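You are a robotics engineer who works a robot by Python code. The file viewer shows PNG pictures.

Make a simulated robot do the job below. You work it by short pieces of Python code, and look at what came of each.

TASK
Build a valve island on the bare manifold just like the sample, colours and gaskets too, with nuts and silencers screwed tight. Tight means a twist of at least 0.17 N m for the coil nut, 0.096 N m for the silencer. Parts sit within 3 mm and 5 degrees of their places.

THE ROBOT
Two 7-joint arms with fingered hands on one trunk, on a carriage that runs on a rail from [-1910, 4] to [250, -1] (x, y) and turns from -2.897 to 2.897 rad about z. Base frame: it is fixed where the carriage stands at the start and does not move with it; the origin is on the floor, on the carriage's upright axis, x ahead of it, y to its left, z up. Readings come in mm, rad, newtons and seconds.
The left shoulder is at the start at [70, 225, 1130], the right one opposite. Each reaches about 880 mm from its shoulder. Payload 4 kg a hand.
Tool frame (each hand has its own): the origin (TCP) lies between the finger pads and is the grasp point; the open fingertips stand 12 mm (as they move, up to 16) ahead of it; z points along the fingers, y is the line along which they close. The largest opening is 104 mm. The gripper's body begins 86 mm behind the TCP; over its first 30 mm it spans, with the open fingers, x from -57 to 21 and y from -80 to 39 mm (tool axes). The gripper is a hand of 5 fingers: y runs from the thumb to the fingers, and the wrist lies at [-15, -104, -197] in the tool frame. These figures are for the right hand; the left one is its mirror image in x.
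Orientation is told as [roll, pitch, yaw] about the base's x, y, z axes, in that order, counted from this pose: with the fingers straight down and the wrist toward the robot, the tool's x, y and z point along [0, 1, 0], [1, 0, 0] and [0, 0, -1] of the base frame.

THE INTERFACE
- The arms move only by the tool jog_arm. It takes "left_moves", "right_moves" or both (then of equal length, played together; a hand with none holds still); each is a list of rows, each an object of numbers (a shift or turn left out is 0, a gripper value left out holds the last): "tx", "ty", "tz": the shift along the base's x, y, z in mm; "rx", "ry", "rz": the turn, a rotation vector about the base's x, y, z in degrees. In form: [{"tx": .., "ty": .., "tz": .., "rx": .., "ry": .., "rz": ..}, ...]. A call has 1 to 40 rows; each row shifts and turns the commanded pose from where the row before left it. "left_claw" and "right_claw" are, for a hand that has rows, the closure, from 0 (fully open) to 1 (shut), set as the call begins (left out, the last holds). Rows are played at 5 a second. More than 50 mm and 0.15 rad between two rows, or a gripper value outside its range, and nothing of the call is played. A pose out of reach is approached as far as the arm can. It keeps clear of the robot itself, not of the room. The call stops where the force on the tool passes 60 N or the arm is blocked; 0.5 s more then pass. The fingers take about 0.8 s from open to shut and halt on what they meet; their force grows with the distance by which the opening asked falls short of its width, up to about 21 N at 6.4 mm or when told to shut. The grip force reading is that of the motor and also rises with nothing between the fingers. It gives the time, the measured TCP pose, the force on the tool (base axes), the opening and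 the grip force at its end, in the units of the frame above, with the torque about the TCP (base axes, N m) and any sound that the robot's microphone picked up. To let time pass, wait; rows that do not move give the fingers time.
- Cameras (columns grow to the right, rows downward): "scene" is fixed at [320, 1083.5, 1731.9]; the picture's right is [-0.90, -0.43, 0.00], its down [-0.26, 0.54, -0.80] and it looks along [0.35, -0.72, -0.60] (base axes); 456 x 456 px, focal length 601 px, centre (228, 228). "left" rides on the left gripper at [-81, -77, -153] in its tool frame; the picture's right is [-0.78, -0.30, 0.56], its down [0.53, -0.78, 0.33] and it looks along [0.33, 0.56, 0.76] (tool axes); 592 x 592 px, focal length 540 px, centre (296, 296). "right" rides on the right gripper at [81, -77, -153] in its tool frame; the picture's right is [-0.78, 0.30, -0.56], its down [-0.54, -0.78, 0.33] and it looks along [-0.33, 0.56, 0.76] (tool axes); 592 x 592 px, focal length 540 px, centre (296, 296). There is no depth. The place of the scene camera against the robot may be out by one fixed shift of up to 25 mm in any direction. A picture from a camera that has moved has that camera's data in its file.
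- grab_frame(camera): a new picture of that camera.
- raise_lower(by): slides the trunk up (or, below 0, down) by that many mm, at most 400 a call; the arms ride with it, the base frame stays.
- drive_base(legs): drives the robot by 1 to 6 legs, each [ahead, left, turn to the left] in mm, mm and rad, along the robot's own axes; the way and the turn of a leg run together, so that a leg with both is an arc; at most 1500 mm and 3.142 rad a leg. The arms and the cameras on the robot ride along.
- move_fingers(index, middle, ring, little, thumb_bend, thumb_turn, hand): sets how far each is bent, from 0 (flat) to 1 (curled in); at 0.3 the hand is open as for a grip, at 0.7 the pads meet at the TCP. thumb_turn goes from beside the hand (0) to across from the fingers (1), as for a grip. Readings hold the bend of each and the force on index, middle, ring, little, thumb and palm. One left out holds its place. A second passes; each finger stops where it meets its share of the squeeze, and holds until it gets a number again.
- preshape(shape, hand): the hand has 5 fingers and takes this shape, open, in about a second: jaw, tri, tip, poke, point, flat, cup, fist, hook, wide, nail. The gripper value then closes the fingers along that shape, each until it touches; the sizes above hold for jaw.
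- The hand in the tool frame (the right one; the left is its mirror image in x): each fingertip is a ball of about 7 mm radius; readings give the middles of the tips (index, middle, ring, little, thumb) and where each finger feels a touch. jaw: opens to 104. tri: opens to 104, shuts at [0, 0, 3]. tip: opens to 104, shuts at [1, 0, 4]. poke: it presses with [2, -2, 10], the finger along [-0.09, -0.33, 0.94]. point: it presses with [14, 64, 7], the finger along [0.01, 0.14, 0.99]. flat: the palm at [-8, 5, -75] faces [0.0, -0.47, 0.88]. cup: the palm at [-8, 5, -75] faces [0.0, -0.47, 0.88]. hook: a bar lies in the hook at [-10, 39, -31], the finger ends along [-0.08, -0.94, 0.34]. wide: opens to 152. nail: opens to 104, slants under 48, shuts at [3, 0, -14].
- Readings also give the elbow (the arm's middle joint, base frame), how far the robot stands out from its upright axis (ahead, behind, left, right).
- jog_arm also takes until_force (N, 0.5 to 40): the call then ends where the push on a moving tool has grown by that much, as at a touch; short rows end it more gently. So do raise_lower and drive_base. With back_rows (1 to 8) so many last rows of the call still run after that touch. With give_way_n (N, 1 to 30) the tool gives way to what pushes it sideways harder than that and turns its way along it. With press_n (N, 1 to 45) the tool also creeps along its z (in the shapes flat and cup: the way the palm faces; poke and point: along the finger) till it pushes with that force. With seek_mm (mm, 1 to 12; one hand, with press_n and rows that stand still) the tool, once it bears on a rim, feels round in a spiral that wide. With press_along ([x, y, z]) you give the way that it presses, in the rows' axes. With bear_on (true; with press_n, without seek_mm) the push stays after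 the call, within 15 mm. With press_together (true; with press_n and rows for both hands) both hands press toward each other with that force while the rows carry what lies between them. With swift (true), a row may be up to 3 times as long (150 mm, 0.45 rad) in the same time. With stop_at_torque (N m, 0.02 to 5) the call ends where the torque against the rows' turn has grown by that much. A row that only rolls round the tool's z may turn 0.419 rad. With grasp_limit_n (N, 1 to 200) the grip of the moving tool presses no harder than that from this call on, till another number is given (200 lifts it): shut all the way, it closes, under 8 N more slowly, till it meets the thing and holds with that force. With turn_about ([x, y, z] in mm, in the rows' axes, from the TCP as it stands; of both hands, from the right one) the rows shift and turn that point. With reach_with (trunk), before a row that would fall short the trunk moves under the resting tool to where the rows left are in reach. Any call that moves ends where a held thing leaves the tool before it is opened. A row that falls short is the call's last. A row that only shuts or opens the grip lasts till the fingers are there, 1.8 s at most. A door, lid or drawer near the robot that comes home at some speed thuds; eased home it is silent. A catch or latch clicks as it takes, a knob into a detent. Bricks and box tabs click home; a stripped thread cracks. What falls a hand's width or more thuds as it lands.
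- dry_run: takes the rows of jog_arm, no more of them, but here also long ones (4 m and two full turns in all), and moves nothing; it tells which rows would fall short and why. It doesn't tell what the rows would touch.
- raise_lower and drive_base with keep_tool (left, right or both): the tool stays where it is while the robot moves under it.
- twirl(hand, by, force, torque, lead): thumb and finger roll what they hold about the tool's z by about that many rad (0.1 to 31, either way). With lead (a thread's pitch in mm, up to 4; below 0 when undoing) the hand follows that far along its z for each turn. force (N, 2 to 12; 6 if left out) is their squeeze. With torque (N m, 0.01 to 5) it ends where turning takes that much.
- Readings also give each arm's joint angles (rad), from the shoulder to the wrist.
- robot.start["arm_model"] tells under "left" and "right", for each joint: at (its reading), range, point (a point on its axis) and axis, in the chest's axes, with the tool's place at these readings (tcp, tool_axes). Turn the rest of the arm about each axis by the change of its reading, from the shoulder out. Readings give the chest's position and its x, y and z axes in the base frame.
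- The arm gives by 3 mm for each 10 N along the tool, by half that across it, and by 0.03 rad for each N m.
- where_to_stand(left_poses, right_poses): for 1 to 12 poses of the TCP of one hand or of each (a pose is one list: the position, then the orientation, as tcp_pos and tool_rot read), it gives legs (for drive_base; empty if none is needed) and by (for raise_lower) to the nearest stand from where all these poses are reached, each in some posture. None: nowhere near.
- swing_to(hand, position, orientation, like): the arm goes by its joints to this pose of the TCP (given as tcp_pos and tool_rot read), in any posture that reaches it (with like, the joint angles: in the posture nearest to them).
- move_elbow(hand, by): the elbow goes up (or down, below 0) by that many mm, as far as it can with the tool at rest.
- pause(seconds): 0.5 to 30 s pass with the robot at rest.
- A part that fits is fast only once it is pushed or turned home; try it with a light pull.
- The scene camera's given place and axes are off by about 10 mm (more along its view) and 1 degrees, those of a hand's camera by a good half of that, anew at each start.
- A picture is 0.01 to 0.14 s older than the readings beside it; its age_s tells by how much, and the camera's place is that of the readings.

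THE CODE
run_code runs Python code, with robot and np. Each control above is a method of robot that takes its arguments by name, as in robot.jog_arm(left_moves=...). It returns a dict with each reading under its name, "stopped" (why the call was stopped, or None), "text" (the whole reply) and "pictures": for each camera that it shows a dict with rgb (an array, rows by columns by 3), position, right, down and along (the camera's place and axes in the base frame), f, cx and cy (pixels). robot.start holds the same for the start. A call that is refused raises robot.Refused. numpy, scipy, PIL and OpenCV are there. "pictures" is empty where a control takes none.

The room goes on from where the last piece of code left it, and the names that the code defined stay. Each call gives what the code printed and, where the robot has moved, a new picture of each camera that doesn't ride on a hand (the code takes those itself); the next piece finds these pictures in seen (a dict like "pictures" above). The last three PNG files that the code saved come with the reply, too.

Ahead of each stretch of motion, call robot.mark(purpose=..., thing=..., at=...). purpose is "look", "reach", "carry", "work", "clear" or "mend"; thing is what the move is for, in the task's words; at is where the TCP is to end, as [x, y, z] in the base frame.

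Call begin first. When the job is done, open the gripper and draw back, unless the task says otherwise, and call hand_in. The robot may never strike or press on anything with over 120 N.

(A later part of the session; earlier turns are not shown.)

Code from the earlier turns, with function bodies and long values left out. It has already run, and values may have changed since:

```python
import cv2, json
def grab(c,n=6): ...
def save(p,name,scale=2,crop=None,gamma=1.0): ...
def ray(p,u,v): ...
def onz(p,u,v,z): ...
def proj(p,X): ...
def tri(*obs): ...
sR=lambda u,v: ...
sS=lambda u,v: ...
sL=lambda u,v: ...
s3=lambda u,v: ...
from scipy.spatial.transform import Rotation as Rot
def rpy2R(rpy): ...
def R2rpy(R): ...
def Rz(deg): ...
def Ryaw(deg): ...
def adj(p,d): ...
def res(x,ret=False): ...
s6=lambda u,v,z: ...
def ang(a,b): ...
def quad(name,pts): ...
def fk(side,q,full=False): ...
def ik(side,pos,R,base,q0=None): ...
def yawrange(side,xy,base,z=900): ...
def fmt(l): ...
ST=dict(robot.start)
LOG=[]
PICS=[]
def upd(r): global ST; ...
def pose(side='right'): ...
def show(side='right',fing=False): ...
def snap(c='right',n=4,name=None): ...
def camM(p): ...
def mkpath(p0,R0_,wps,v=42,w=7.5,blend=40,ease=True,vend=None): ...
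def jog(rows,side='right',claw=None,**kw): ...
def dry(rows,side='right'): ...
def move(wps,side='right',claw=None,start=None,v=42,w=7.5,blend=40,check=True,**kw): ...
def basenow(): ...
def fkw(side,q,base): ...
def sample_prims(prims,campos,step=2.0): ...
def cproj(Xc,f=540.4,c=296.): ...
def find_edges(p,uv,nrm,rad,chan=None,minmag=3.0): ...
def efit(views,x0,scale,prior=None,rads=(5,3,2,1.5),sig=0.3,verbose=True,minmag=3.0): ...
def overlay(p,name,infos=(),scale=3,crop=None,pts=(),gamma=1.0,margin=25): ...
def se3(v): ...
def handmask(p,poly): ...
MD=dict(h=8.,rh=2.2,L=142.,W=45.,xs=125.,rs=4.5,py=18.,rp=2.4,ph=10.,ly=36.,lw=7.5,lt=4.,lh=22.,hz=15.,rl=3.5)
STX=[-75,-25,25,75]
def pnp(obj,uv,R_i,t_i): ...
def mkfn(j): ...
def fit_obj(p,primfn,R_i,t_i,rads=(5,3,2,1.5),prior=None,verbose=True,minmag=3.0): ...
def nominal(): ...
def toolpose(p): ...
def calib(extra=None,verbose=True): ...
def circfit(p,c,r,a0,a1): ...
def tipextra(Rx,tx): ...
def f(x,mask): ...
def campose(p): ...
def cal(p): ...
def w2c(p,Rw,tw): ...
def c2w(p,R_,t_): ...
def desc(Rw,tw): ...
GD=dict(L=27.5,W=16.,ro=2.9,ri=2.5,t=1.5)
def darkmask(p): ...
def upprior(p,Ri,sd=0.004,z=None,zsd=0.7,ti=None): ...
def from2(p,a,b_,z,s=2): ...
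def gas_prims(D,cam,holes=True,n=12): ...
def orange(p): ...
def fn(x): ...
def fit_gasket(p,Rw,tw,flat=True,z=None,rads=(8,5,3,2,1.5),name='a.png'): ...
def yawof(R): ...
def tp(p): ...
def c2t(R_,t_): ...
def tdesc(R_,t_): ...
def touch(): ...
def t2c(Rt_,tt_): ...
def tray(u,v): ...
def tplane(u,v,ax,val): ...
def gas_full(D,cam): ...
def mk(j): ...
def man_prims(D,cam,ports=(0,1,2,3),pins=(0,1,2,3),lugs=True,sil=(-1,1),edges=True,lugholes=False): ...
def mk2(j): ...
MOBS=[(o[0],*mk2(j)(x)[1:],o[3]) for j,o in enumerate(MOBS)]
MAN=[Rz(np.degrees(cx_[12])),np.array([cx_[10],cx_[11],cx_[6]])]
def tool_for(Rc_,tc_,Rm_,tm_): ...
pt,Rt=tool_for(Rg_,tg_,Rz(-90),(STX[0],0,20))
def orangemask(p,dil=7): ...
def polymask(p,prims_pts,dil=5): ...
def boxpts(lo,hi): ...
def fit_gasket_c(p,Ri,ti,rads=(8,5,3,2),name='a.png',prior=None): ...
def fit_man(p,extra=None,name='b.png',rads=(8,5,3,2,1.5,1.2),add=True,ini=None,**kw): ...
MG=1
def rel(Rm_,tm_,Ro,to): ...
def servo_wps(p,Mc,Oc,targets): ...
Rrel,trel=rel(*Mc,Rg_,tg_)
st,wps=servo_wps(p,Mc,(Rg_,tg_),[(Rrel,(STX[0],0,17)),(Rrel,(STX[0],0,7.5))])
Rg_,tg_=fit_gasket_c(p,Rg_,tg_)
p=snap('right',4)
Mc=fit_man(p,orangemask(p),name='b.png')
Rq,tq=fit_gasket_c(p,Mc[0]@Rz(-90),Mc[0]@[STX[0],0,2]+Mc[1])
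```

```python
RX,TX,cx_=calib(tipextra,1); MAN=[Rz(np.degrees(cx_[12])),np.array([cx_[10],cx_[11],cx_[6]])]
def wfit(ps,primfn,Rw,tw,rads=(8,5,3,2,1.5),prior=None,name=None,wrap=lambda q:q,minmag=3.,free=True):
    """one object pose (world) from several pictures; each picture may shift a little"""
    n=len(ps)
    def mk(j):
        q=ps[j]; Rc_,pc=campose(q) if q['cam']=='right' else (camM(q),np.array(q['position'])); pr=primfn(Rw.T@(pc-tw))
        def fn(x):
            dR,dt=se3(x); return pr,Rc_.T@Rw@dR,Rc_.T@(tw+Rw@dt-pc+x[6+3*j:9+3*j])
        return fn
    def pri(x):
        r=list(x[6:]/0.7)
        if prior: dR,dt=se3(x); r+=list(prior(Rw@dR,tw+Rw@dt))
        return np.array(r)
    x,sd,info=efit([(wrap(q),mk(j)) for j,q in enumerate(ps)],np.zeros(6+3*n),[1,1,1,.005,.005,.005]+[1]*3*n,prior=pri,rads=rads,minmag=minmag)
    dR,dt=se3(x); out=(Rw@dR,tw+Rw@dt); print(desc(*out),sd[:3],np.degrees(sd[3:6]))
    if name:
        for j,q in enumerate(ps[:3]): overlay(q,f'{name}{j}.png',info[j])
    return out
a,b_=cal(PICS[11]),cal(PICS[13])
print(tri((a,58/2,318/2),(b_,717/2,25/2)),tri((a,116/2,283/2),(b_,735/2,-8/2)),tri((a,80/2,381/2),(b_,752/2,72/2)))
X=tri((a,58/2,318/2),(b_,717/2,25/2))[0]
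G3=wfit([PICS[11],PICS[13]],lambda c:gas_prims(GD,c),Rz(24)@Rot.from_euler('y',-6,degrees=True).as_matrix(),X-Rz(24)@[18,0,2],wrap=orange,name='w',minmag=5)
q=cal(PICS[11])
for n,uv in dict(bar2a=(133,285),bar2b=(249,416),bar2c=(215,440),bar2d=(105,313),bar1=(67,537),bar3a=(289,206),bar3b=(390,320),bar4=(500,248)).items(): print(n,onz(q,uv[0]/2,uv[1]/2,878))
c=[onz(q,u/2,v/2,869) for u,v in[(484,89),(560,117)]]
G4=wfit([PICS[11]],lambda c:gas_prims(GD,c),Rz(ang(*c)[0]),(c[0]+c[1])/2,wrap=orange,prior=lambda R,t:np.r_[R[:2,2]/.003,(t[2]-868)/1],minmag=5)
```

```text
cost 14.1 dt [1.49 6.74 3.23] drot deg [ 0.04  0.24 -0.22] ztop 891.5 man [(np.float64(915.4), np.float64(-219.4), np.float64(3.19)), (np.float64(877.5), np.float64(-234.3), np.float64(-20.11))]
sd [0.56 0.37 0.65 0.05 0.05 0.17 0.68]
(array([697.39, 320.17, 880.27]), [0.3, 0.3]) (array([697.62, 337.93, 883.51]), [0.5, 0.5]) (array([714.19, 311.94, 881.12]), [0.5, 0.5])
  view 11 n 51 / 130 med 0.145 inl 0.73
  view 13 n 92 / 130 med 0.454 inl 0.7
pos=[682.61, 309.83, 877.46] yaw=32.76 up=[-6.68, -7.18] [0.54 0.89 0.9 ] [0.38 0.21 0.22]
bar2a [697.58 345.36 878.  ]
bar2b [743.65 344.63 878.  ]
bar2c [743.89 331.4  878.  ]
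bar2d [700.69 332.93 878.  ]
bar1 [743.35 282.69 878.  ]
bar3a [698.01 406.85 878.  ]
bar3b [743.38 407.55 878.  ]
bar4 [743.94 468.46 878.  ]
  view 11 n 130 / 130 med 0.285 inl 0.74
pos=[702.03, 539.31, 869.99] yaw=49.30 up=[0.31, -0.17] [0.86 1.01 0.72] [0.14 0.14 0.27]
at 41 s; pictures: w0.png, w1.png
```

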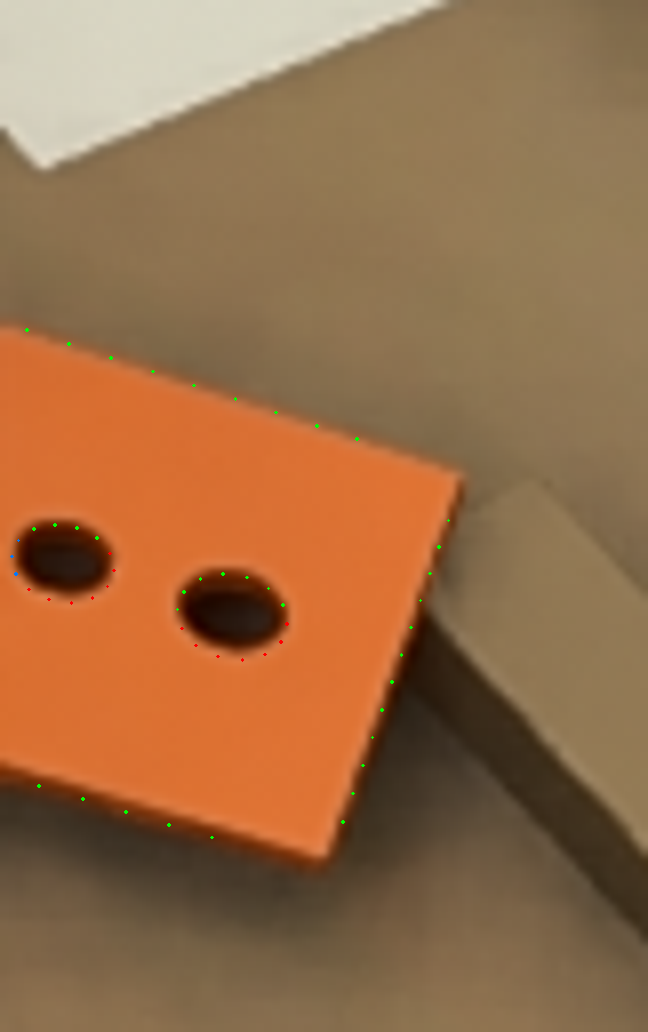

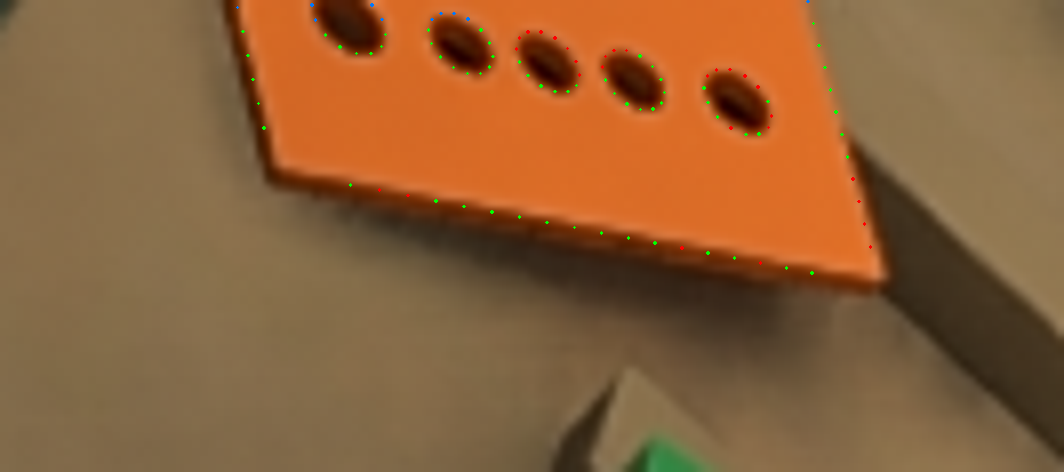

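```python
def grasp_gasket_pose(G,flip=False,off=(2.0,-0.8,-9.5)):
    Rw_,tw_=G; xa=-Rw_[:,0]*(-1 if flip else 1); za=-Rw_[:,2]; R=np.array([xa,np.cross(za,xa),za]).T
    return tw_-R@np.array(off),R
pg,Rg=grasp_gasket_pose(G3); print(pg,np.degrees(R2rpy(Rg)))
ph=pg-Rg[:,2]*38
wps=[((770,-60,960),Ryaw(40)),(ph+[10,-30,45],Rg),(ph,None)]
rows=mkpath(*pose(),wps); print(len(rows),dry(rows)['text'])
robot.mark(purpose='reach',thing='gasket',at=[float(v) for v in ph])
move(wps,claw=0.6)
p=snap('right',4); p['mask']=darkmask(p)
Gc=fit_gasket_c(p,*w2c(p,*G3)); G3=c2w(p,*Gc); save(p,'r.png',2)
```

```text
[684.94 312.75 868.46] [ -9.57  -2.39 123.16]
22 every row is in reach
right fingertips at the last pose, as now bent (base frame): [[662.0, 329.0, 922.0], [684.0, 304.0, 955.0], [698.0, 308.0, 965.0], [707.0, 312.0, 974.0], [693.0, 281.0, 921.0]]
t=46.0 stop=None pos=[679.5, 308.1, 908.5] rpy=[-9.4, -2.46, 122.78] F=[-0.4, 0.0, 0.6] T=[-0.02, -0.04, -0.01] w=42.9 gf=0.1
  >> ["right joints allow a turn about the tool's z of: [2.443, -2.793]"]
  view 21 n 150 / 180 med 0.106 inl 0.99
 gasket pos=[681.54, 310.48, 875.57] yaw=32.92 up=[-8.18, -5.2] [0.13 0.13 0.3 ] [0.26 0.21 0.09]
   tool pos=[2.31, -0.66, 33.2] xaxis=[-1.0, 0.009, -0.006] zaxis=[0.006, 0.044, -0.999]
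at 46 s; pictures: scene, a.png, r.png
```

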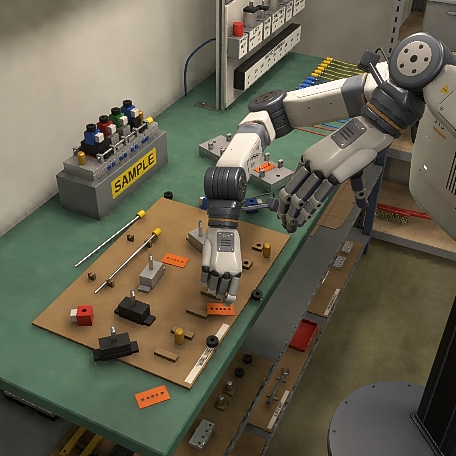

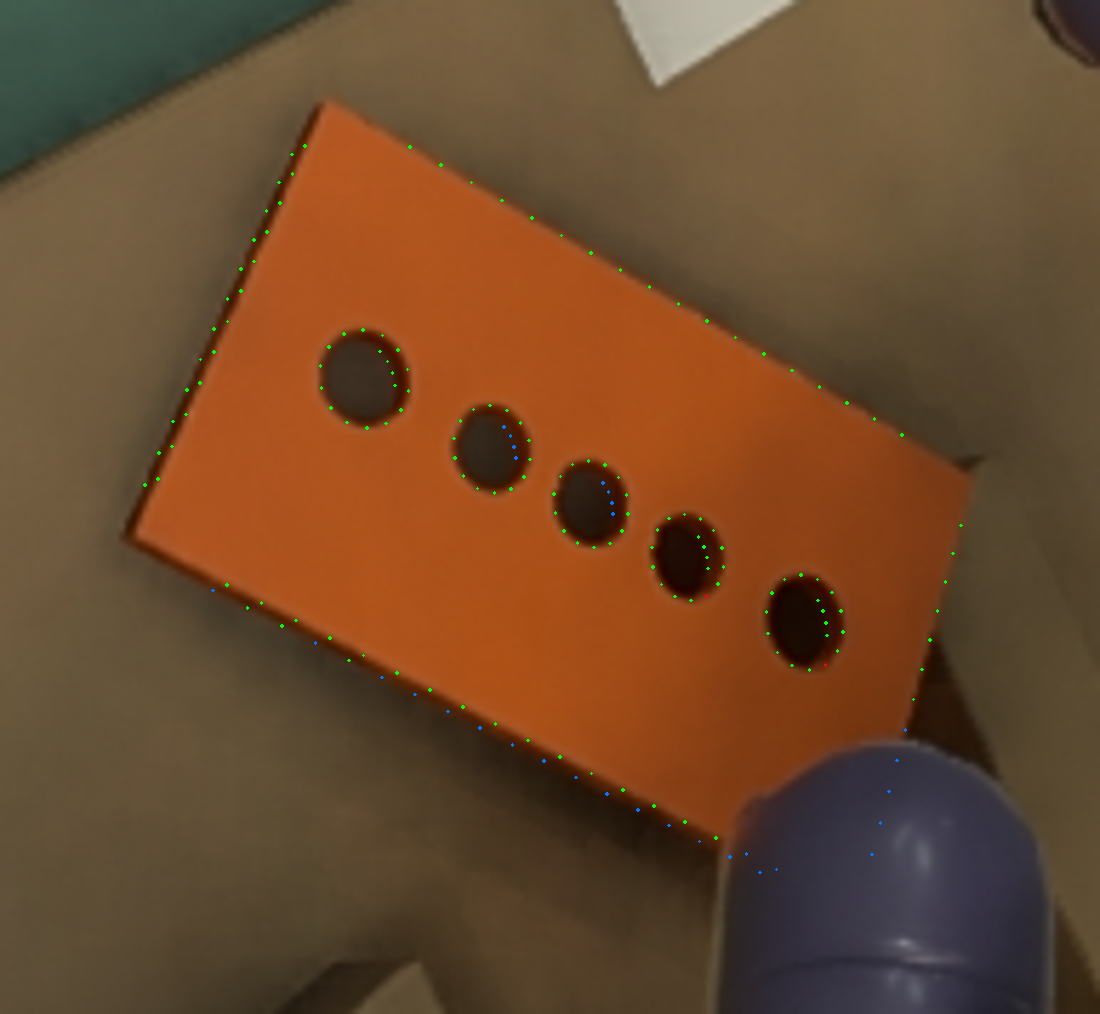

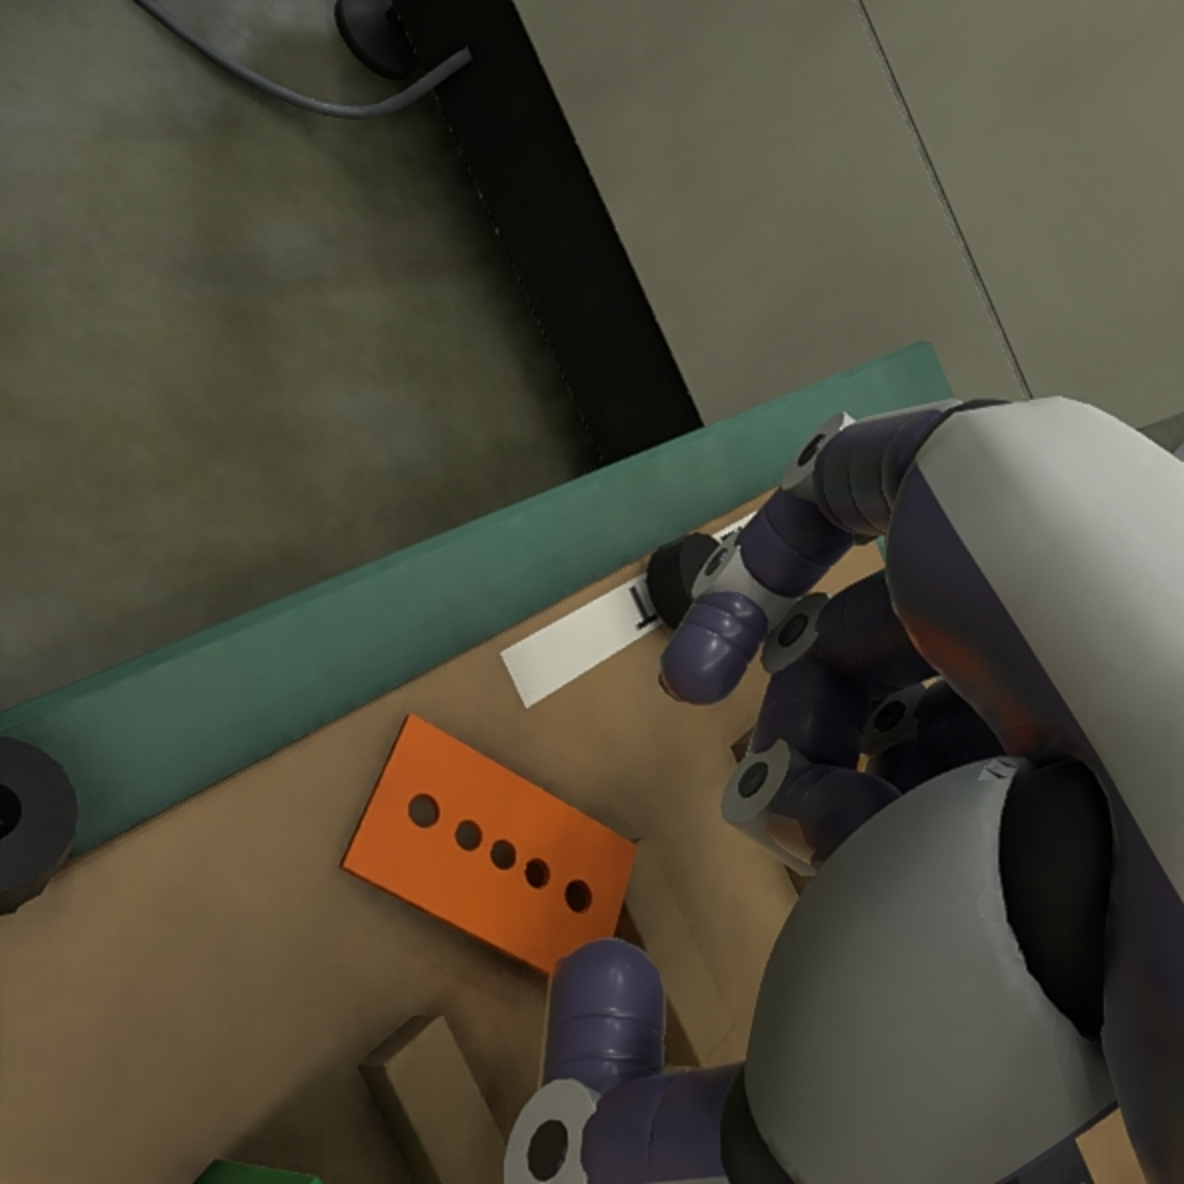

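```python
q=cal(p); pg,Rg=grasp_gasket_pose(G3)
for n,uv in dict(b1a=(443,1016),b1b=(383,1068),b1c=(500,1125),b2=(648,838)).items():
    X=onz(q,uv[0]/2,uv[1]/2,877.5); print(n,X,Rg.T@(X-pg))
for n,uv in dict(gr1=(217,1160),gr2=(320,1177)).items():
    X=onz(q,uv[0]/2,uv[1]/2,900); print(n,X,Rg.T@(X-pg))
```

```text
b1a [696.89 282.9  877.5 ] [  3.74 -32.29 -11.71]
b1b [696.76 269.14 877.5 ] [ 11.22 -43.78 -12.98]
b1c [718.54 283.57 877.5 ] [-14.53 -43.5   -8.56]
b2 [697.41 345.17 877.5 ] [-30.03  19.7   -5.98]
gr1 [682.38 233.3  900.  ] [ 38.5  -66.09 -40.46]
gr2 [693.06 243.33 900.  ] [ 24.29 -63.47 -38.03]
at 46 s; pictures: none, as the robot has not moved
```

```python
_,Rg0=grasp_gasket_pose(G3); edge=G3[1]-Rg0[:,1]*16
Rg=Rg0@Rot.from_euler('x',6,degrees=True).as_matrix(); pg=edge-Rg@np.array([3.5,-21.3,-9.8])
print(pg,np.degrees(R2rpy(Rg)),'index nail z',(pg+Rg@[2,24,-7])[2],'thumb nail z',(pg+Rg@[0,-23.5,-6.8])[2])
robot.mark(purpose='reach',thing='gasket',at=[float(v) for v in pg])
move([(pg-Rg0[:,2]*18,Rg),(pg-Rg0[:,2]*2.5,None)],start=tp(p),v=14,blend=10); show(fing=True); touch()
p=snap('right',4); p['mask']=darkmask(p)
Gc=fit_gasket_c(p,*w2c(p,*G3)); a,b_=c2t(*Gc); print('edges',b_+a@[0,16,0],b_+a@[0,-16,0]); save(p,'b.png',5,(190,290,400,592),0.6)
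```

```text
[683.88 316.93 864.36] [ -9.8    5.99 121.88] index nail z 868.3769112845766 thumb nail z 873.4766327465268
t=47.5 stop=None pos=[685.8, 315.5, 866.8] rpy=[-9.97, 5.73, 122.21] F=[0.4, 0.7, 0.1] T=[-0.02, 0.0, 0.03] w=42.9 gf=0.0
  >> ["right joints allow a turn about the tool's z of: [2.443, -2.793]"]
t=47.5 stop=None pos=[685.8, 315.5, 866.8] rpy=[-9.97, 5.73, 122.21] F=[0.4, 0.7, 0.1] T=[-0.02, 0.0, 0.03] w=42.9 gf=0.0
  tips=[[1.2, 27.6, -13.7], [-8.4, -2.7, -47.4], [-24.9, -7.4, -53.7], [-36.0, -8.7, -61.5], [1.0, -29.1, -15.2]] ff=[0.0, 0.0, 0.0, 0.0, 0.1, 0.1] bend=[0.64, 0.93, 0.95, 0.96, 0.41, 1.0] q=[1.012, 0.637, -1.318, 1.682, 1.199, -0.963, -0.468] elbow=[753.8, -83.0, 1095.6]
  touch [[-1.9, 12.6, -7.7], None, None, None, [-3.6, -19.0, -7.4]]
  view 22 n 156 / 180 med 0.102 inl 0.96
 gasket pos=[682.82, 310.9, 876.65] yaw=32.79 up=[-8.46, -5.19] [0.1  0.07 0.2 ] [0.22 0.17 0.07]
   tool pos=[2.76, -4.29, -10.24] xaxis=[-1.0, -0.007, -0.003] zaxis=[0.003, -0.098, -0.995]
edges [  2.64  11.64 -11.8 ] [  2.87 -20.21  -8.67]
at 48 s; pictures: scene, a.png, b.png
```

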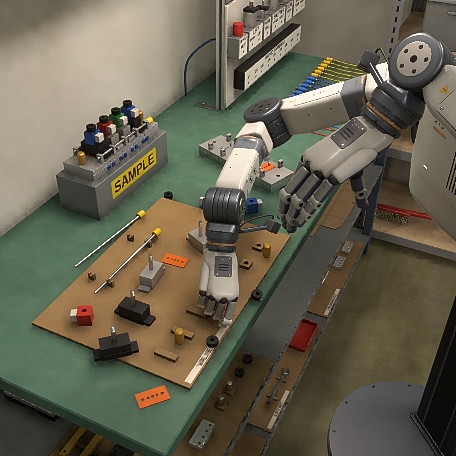

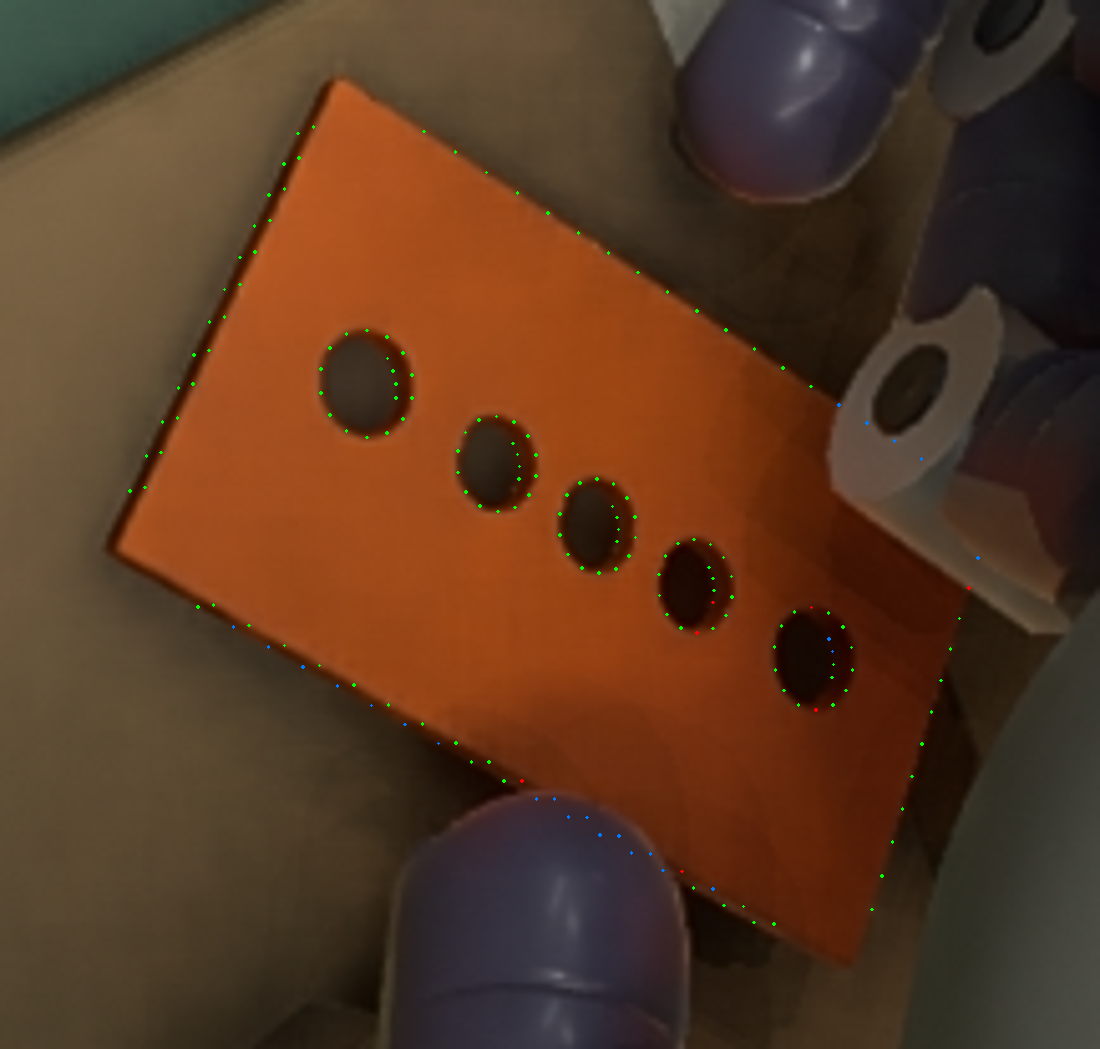

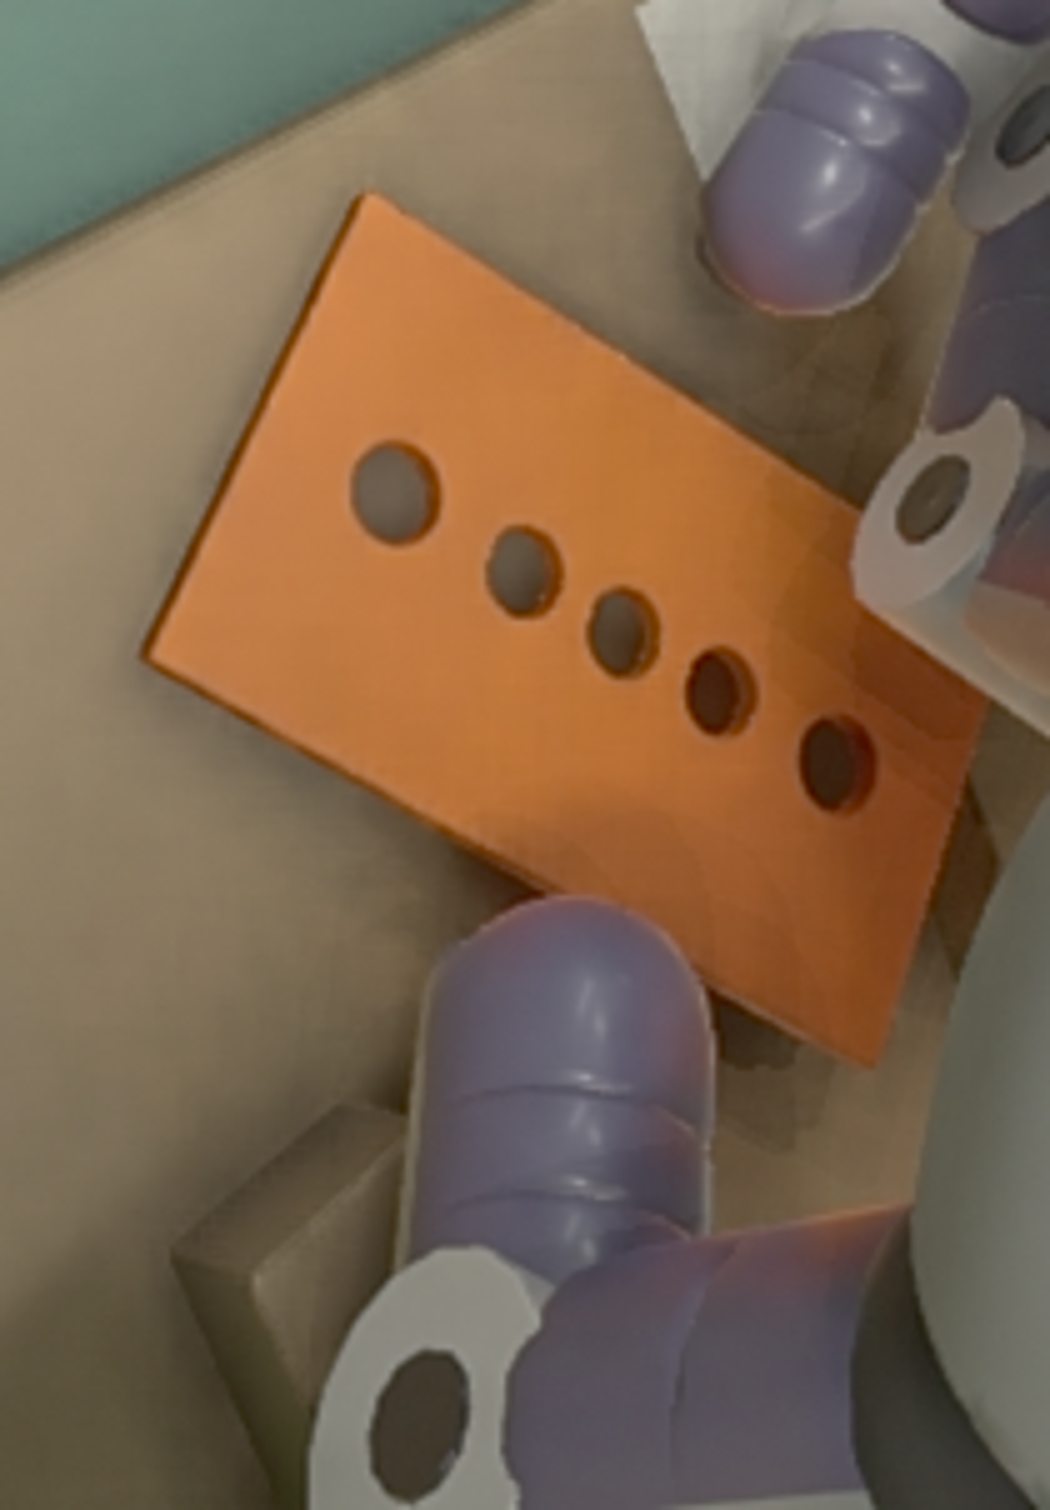

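```python
def upd(r):
    global ST
    for k in ('right_touch','left_touch'): ST.pop(k,None)
    for k,v in r.items():
        if k not in('pictures',): ST[k]=v
    LOG.append({k:v for k,v in r.items() if k!='pictures'})
    return r
r=jog([{'tz':-0.6},{},{},{},{}],claw=1.0,grasp_limit_n=5); show(fing=True); touch()
p=snap('right',4); p['mask']=darkmask(p)
Gc=fit_gasket_c(p,*Gc); a,b_=c2t(*Gc); print('edges',b_+a@[0,16,0],b_+a@[0,-16,0])
```

```text
t=49.7 stop=None pos=[686.1, 315.3, 866.5] rpy=[-9.97, 5.73, 122.21] F=[0.5, -1.6, 2.9] T=[-0.01, -0.01, 0.02] w=24.3 gf=5.1
  tips=[[2.9, 15.1, -13.9], [-9.0, -3.4, -54.5], [-23.8, -7.2, -60.7], [-36.4, -7.0, -67.4], [2.1, -26.1, -13.8]] ff=[5.9, 0.1, 0.0, 0.1, 8.4, 0.1] bend=[0.73, 0.97, 0.99, 1.0, 0.47, 1.0] q=[1.012, 0.635, -1.318, 1.681, 1.199, -0.965, -0.468] elbow=[753.8, -83.0, 1095.6]
  touch [[2.8, 9.9, -13.1], None, None, None, [-1.7, -21.8, -6.4]]
  view 23 n 143 / 162 med 0.097 inl 0.95
 gasket pos=[683.76, 308.69, 876.43] yaw=37.49 up=[-2.42, -8.6] [0.12 0.04 0.2 ] [0.27 0.15 0.07]
   tool pos=[3.27, -6.38, -10.14] xaxis=[-0.996, 0.079, 0.037] zaxis=[-0.052, -0.204, -0.978]
edges [  4.38   9.23 -13.46] [  2.16 -21.99  -6.82]
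at 50 s; pictures: scene, a.png
```

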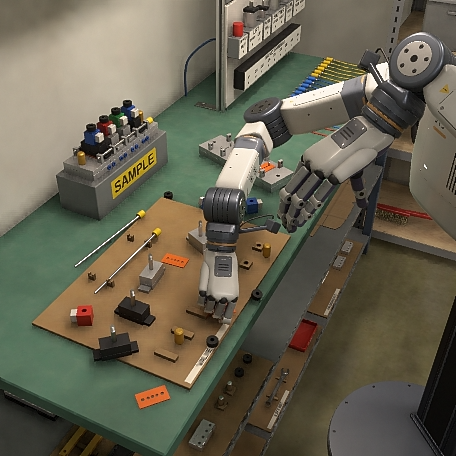

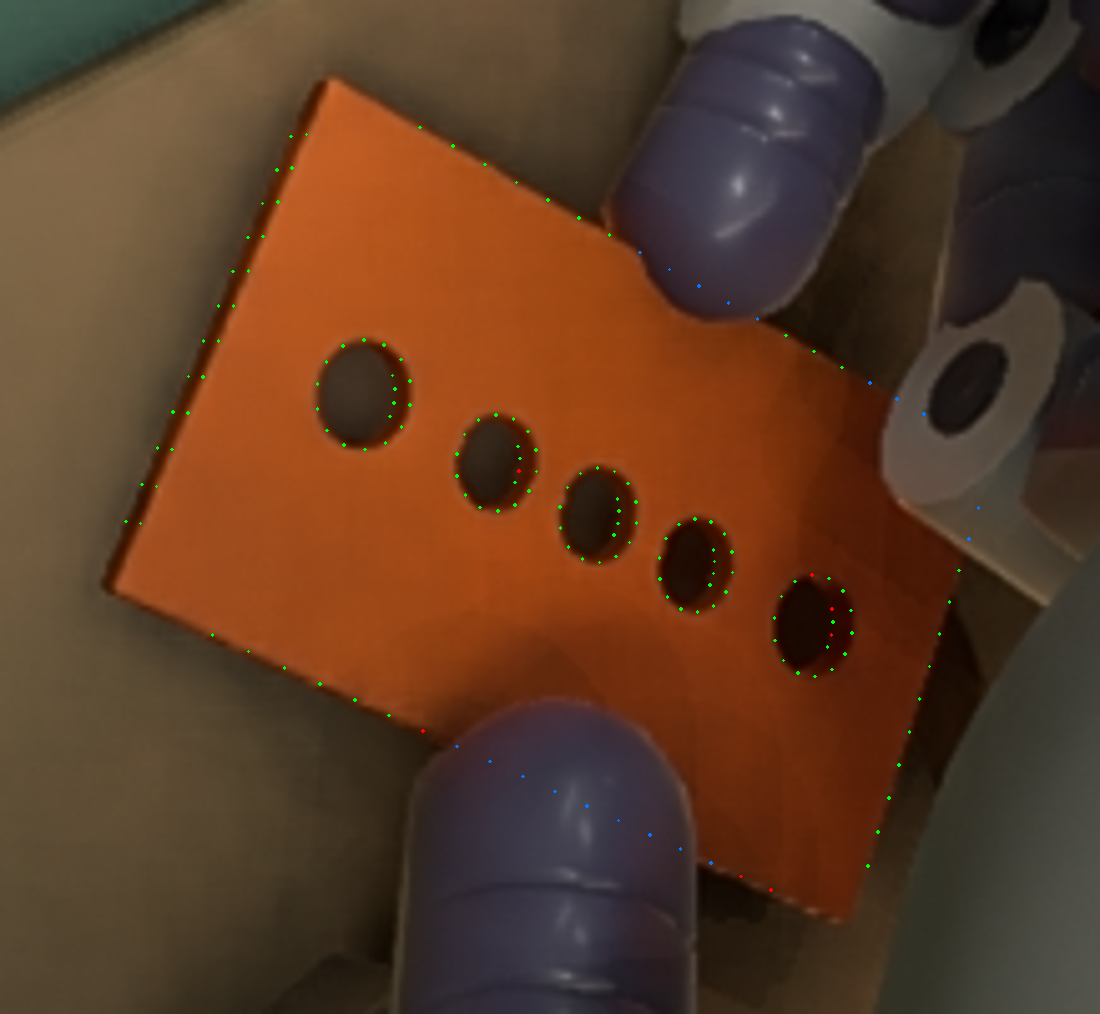

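```python
robot.mark(purpose='carry',thing='gasket',at=[686,315,900])
r=jog([{'tz':2},{'tz':4},{'tz':8},{'tz':8},{'tz':10}]); show(fing=True); touch()
p=snap('right',4); p['mask']=darkmask(p)
Gc=fit_gasket_c(p,*Gc); a,b_=c2t(*Gc); print('edges',b_+a@[0,16,0],b_+a@[0,-16,0]); save(p,'r.png',2)
```

```text
t=51.1 stop=None pos=[684.8, 315.8, 897.7] rpy=[-9.97, 5.61, 122.21] F=[0.5, 0.3, -0.2] T=[0.01, -0.01, 0.01] w=24.9 gf=3.1
  tips=[[3.0, 14.6, -13.2], [-9.8, -3.3, -53.4], [-24.8, -5.4, -62.3], [-36.7, -6.4, -67.4], [2.3, -26.8, -15.3]] ff=[4.2, 0.0, 0.0, 0.1, 4.2, 0.0] bend=[0.73, 0.97, 0.99, 1.0, 0.46, 1.0] q=[1.054, 0.648, -1.292, 1.724, 1.225, -1.021, -0.44] elbow=[759.6, -82.3, 1106.2]
  touch [[1.7, 10.6, -10.0], None, None, None, [-1.8, -20.8, -7.2]]
  view 24 n 151 / 180 med 0.103 inl 0.9
 gasket pos=[683.26, 309.71, 906.25] yaw=36.76 up=[-9.93, -6.18] [0.1  0.07 0.2 ] [0.24 0.17 0.08]
   tool pos=[3.08, -5.84, -8.95] xaxis=[-0.998, 0.059, -0.039] zaxis=[0.033, -0.095, -0.995]
edges [  4.07  10.06 -10.44] [  2.08 -21.74  -7.46]
at 51 s; pictures: scene, a.png, r.png
```

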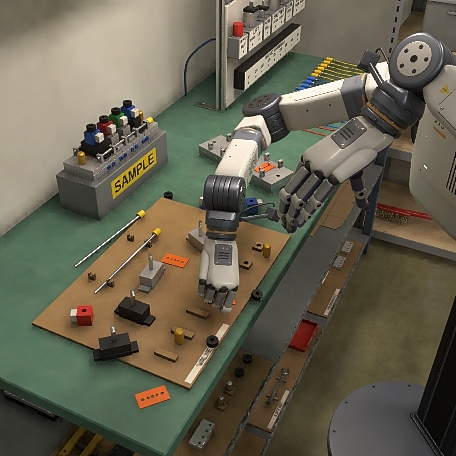

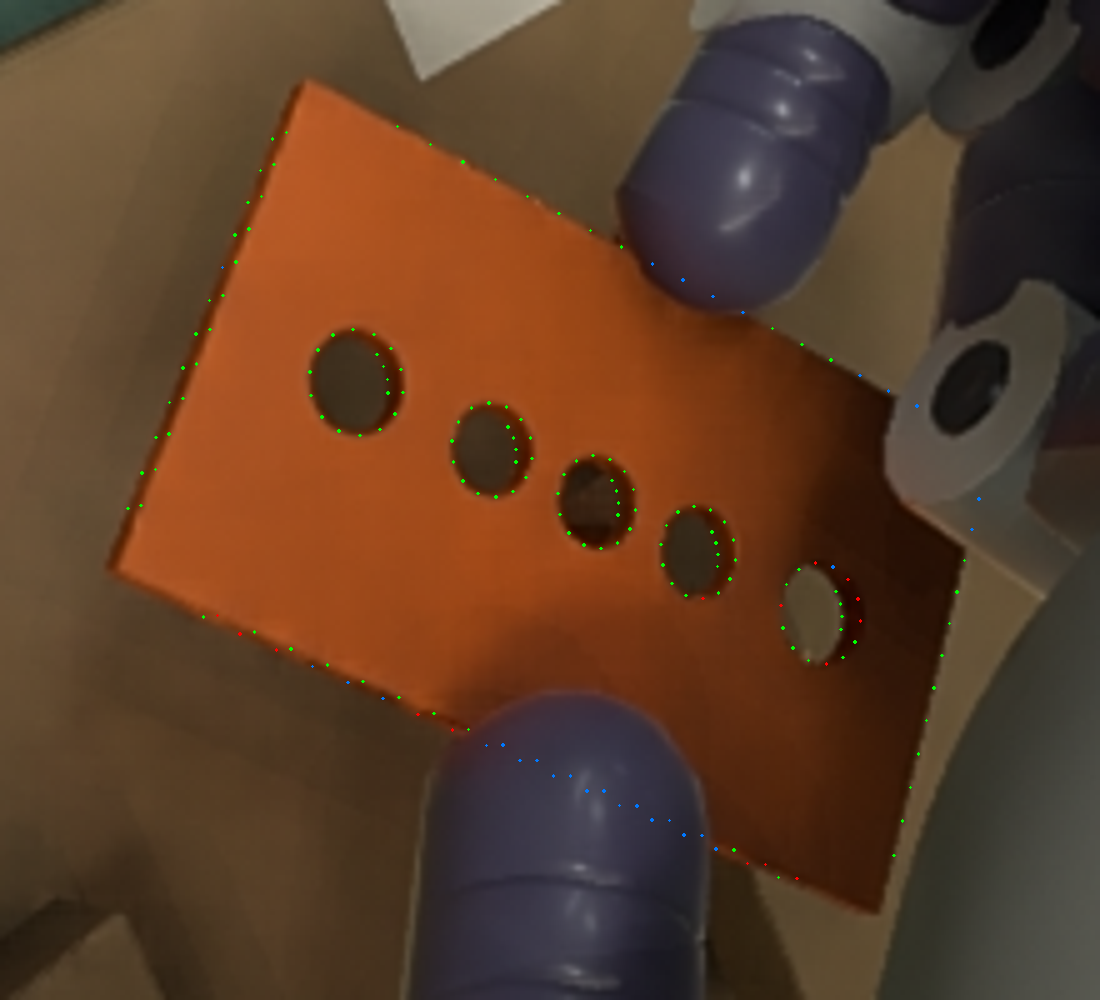

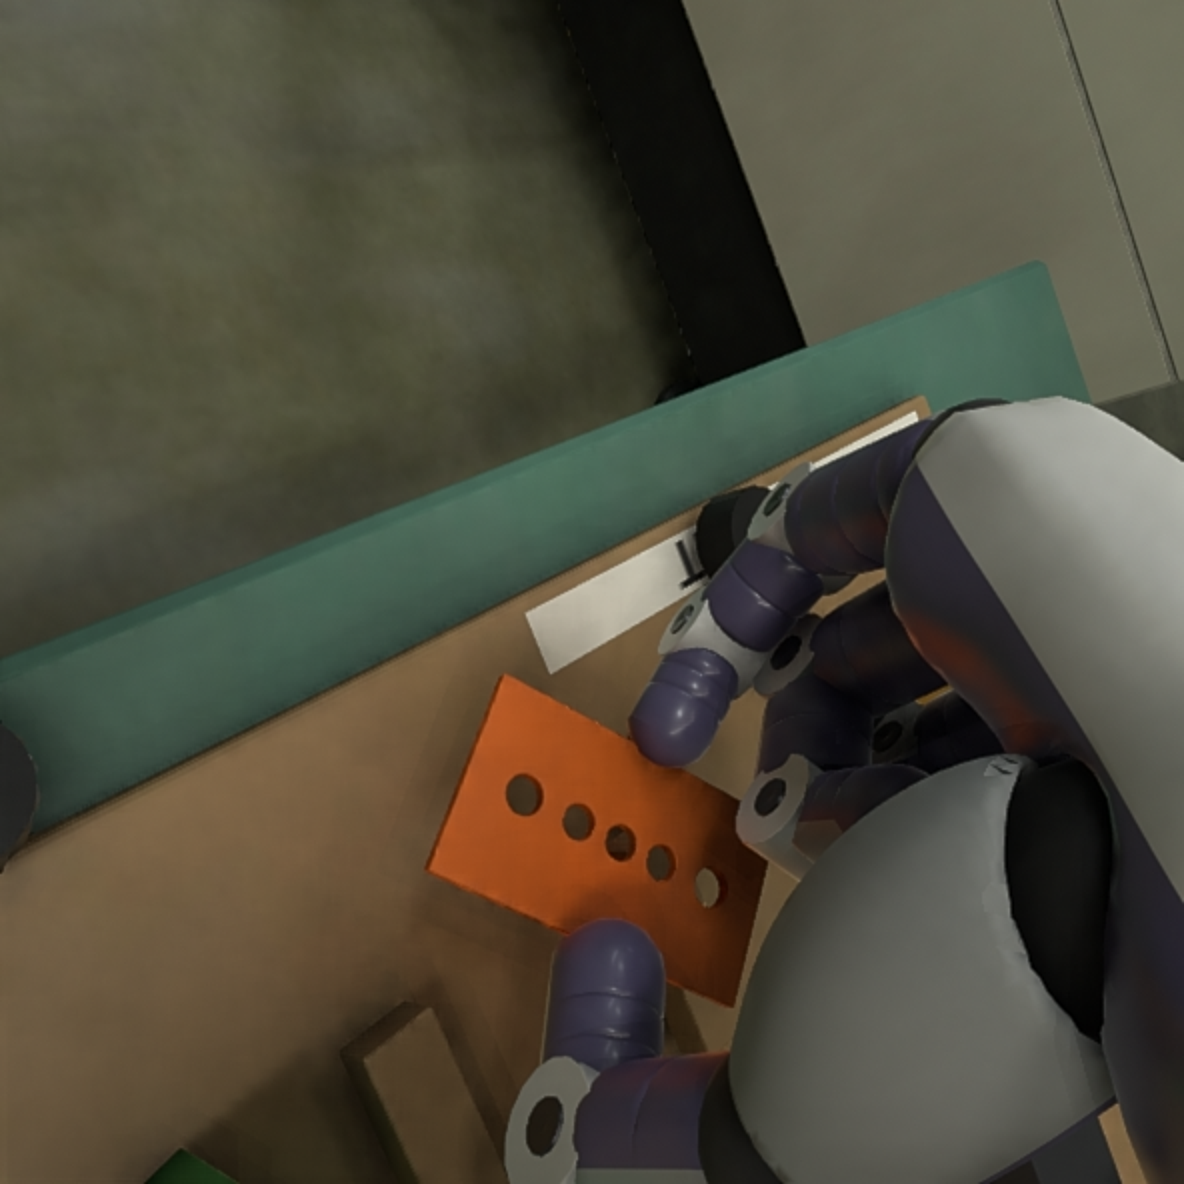

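```python
def carry_gasket(i,Gc,first,z=20,v=42):
    pt,Rt=tool_for(*Gc,Rz(-90),(STX[i],0,z))
    wps=first+[(pt+[0,0,32],Rt),(pt,None)]
    rows=mkpath(*pose(),wps,v=v); d=dry(rows)['text']; print(len(rows),d.split('\n')[0],np.degrees(R2rpy(Rt)))
    assert d.startswith('every')
    robot.mark(purpose='carry',thing='gasket',at=[float(v) for v in pt])
    move(wps,v=v); show(fing=True); touch()
    p=snap('right',4); p['mask']=darkmask(p)
    Gc=fit_gasket_c(p,*Gc); Mc=fit_man(p,orangemask(p))
    print('in manifold',desc(*rel(*Mc,*Gc))); return p,Gc,Mc
p,Gc,Mc=carry_gasket(1,Gc,[((700,260,935),Ryaw(105))])
```

```text
23 every row is in reach [  1.91   5.46 -23.49]
t=53.6 stop=stopped in row 11 (right hand): the held thing left the tool; the commanded pose is now the measured one pos=[741.3, 120.5, 930.5] rpy=[1.78, 0.92, 68.7] F=[-0.3, -0.2, 0.5] T=[0.02, 0.03, -0.01] w=10.8 gf=0.1
  >> ["right joints allow a turn about the tool's z of: [2.269, -3.665]", 'stopped in row 11 (right hand): the held thing left the tool; the commanded pose is now the measured one']
t=53.6 stop=stopped in row 11 (right hand): the held thing left the tool; the commanded pose is now the measured one pos=[741.3, 120.5, 930.5] rpy=[1.78, 0.92, 68.7] F=[-0.3, -0.2, 0.5] T=[0.02, 0.03, -0.01] w=10.8 gf=0.1
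  tips=[[3.5, 8.3, -12.7], [-7.9, -4.5, -46.5], [-25.0, -6.9, -55.6], [-35.5, -7.8, -61.2], [2.1, -18.5, -14.8]] ff=[0.1, 0.0, 0.0, 0.0, 0.1, 0.1] bend=[0.75, 0.93, 0.95, 0.96, 0.5, 1.0] q=[0.761, 1.325, -1.091, 2.232, 0.93, -0.871, 0.581] elbow=[727.6, -300.9, 1177.9]
  touch None
code13:68: RuntimeWarning: invalid value encountered in sqrt
  try: sd=np.sqrt(np.diag(np.linalg.inv(s.jac.T@s.jac)))
  view 25 n 11 / 162 med 0.063 inl 0.73
 gasket pos=[694.81, 105.65, 998.95] yaw=-3.63 up=[2.62, -33.4] [0.16 0.08 0.27] [0.46 0.22 0.27]
   tool pos=[40.25, -31.12, -65.99] xaxis=[-0.951, 0.303, 0.066] zaxis=[-0.228, -0.539, -0.81]
  view 25 n 0 / 554 med None inl None
Traceback (most recent call last):
  File "code42", line 12, in <module>
    p,Gc,Mc=carry_gasket(1,Gc,[((700,260,935),Ryaw(105))])
            ~~~~~~~~~~~~^^^^^^^^^^^^^^^^^^^^^^^^^^^^^^^^^^
  File "code42", line 10, in carry_gasket
    Gc=fit_gasket_c(p,*Gc); Mc=fit_man(p,orangemask(p))
                               ~~~~~~~^^^^^^^^^^^^^^^^^
  File "code33", line 18, in fit_man
    print(' manifold',desc(*c2w(p,R_,t_)),sd[:3],np.degrees(sd[3:]))
                                          ~~^^^^
TypeError: 'NoneType' object is not subscriptable
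at 54 s; pictures: scene, a.png
```

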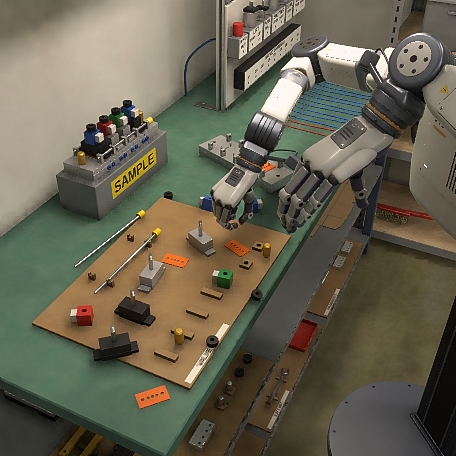

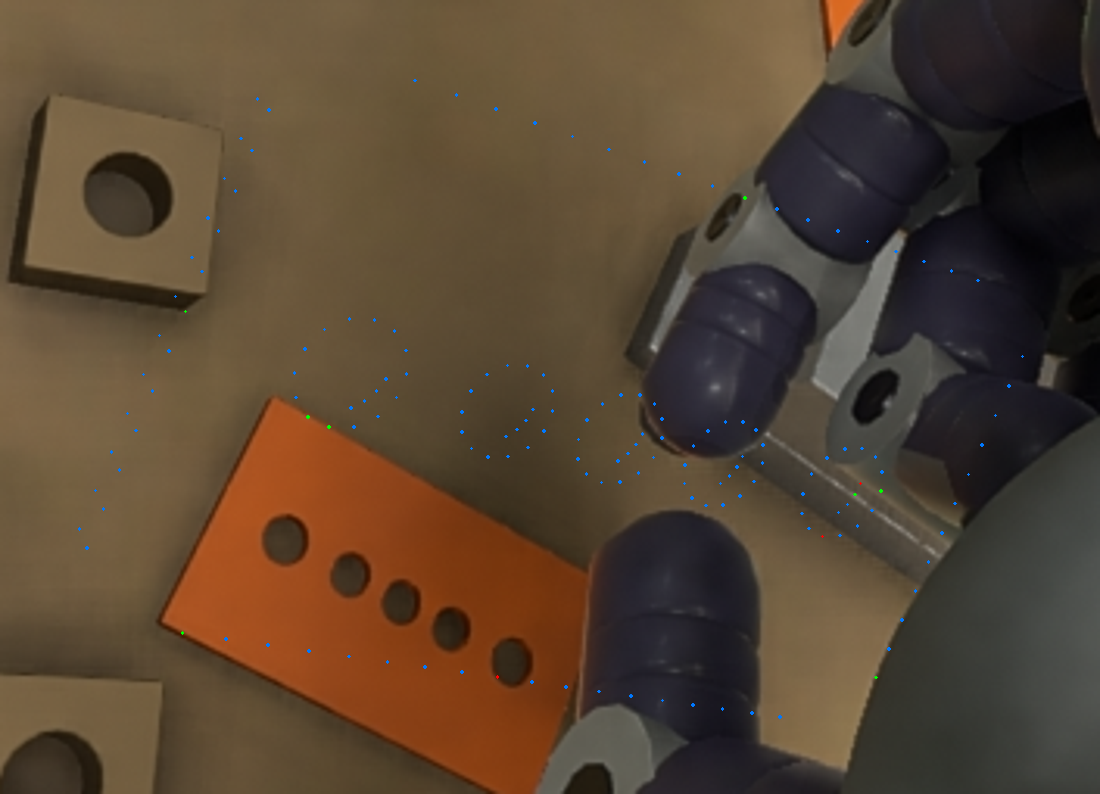

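```python
p=PICS[-1]; save(p,'r.png',2)
U=np.clip(np.array([0,0]),0,1)
import re
def blobs(p,mask):
    n,l,s,c=cv2.connectedComponentsWithStats(mask.astype(np.uint8)); return [(c[i]+.5,s[i,4]) for i in range(1,n)]
om=orangemask(p,1); holes=[b_ for b_ in blobs(p,~om) if 25<b_[1]<400]; print(holes)
```

```text
[(array([186.32, 436.72]), np.int32(104)), (array([207.19, 447.98]), np.int32(71)), (array([223.34, 456.93]), np.int32(61)), (array([239.11, 465.72]), np.int32(49)), (array([258.68, 475.7 ]), np.int32(74))]
at 54 s; pictures: r.png
```

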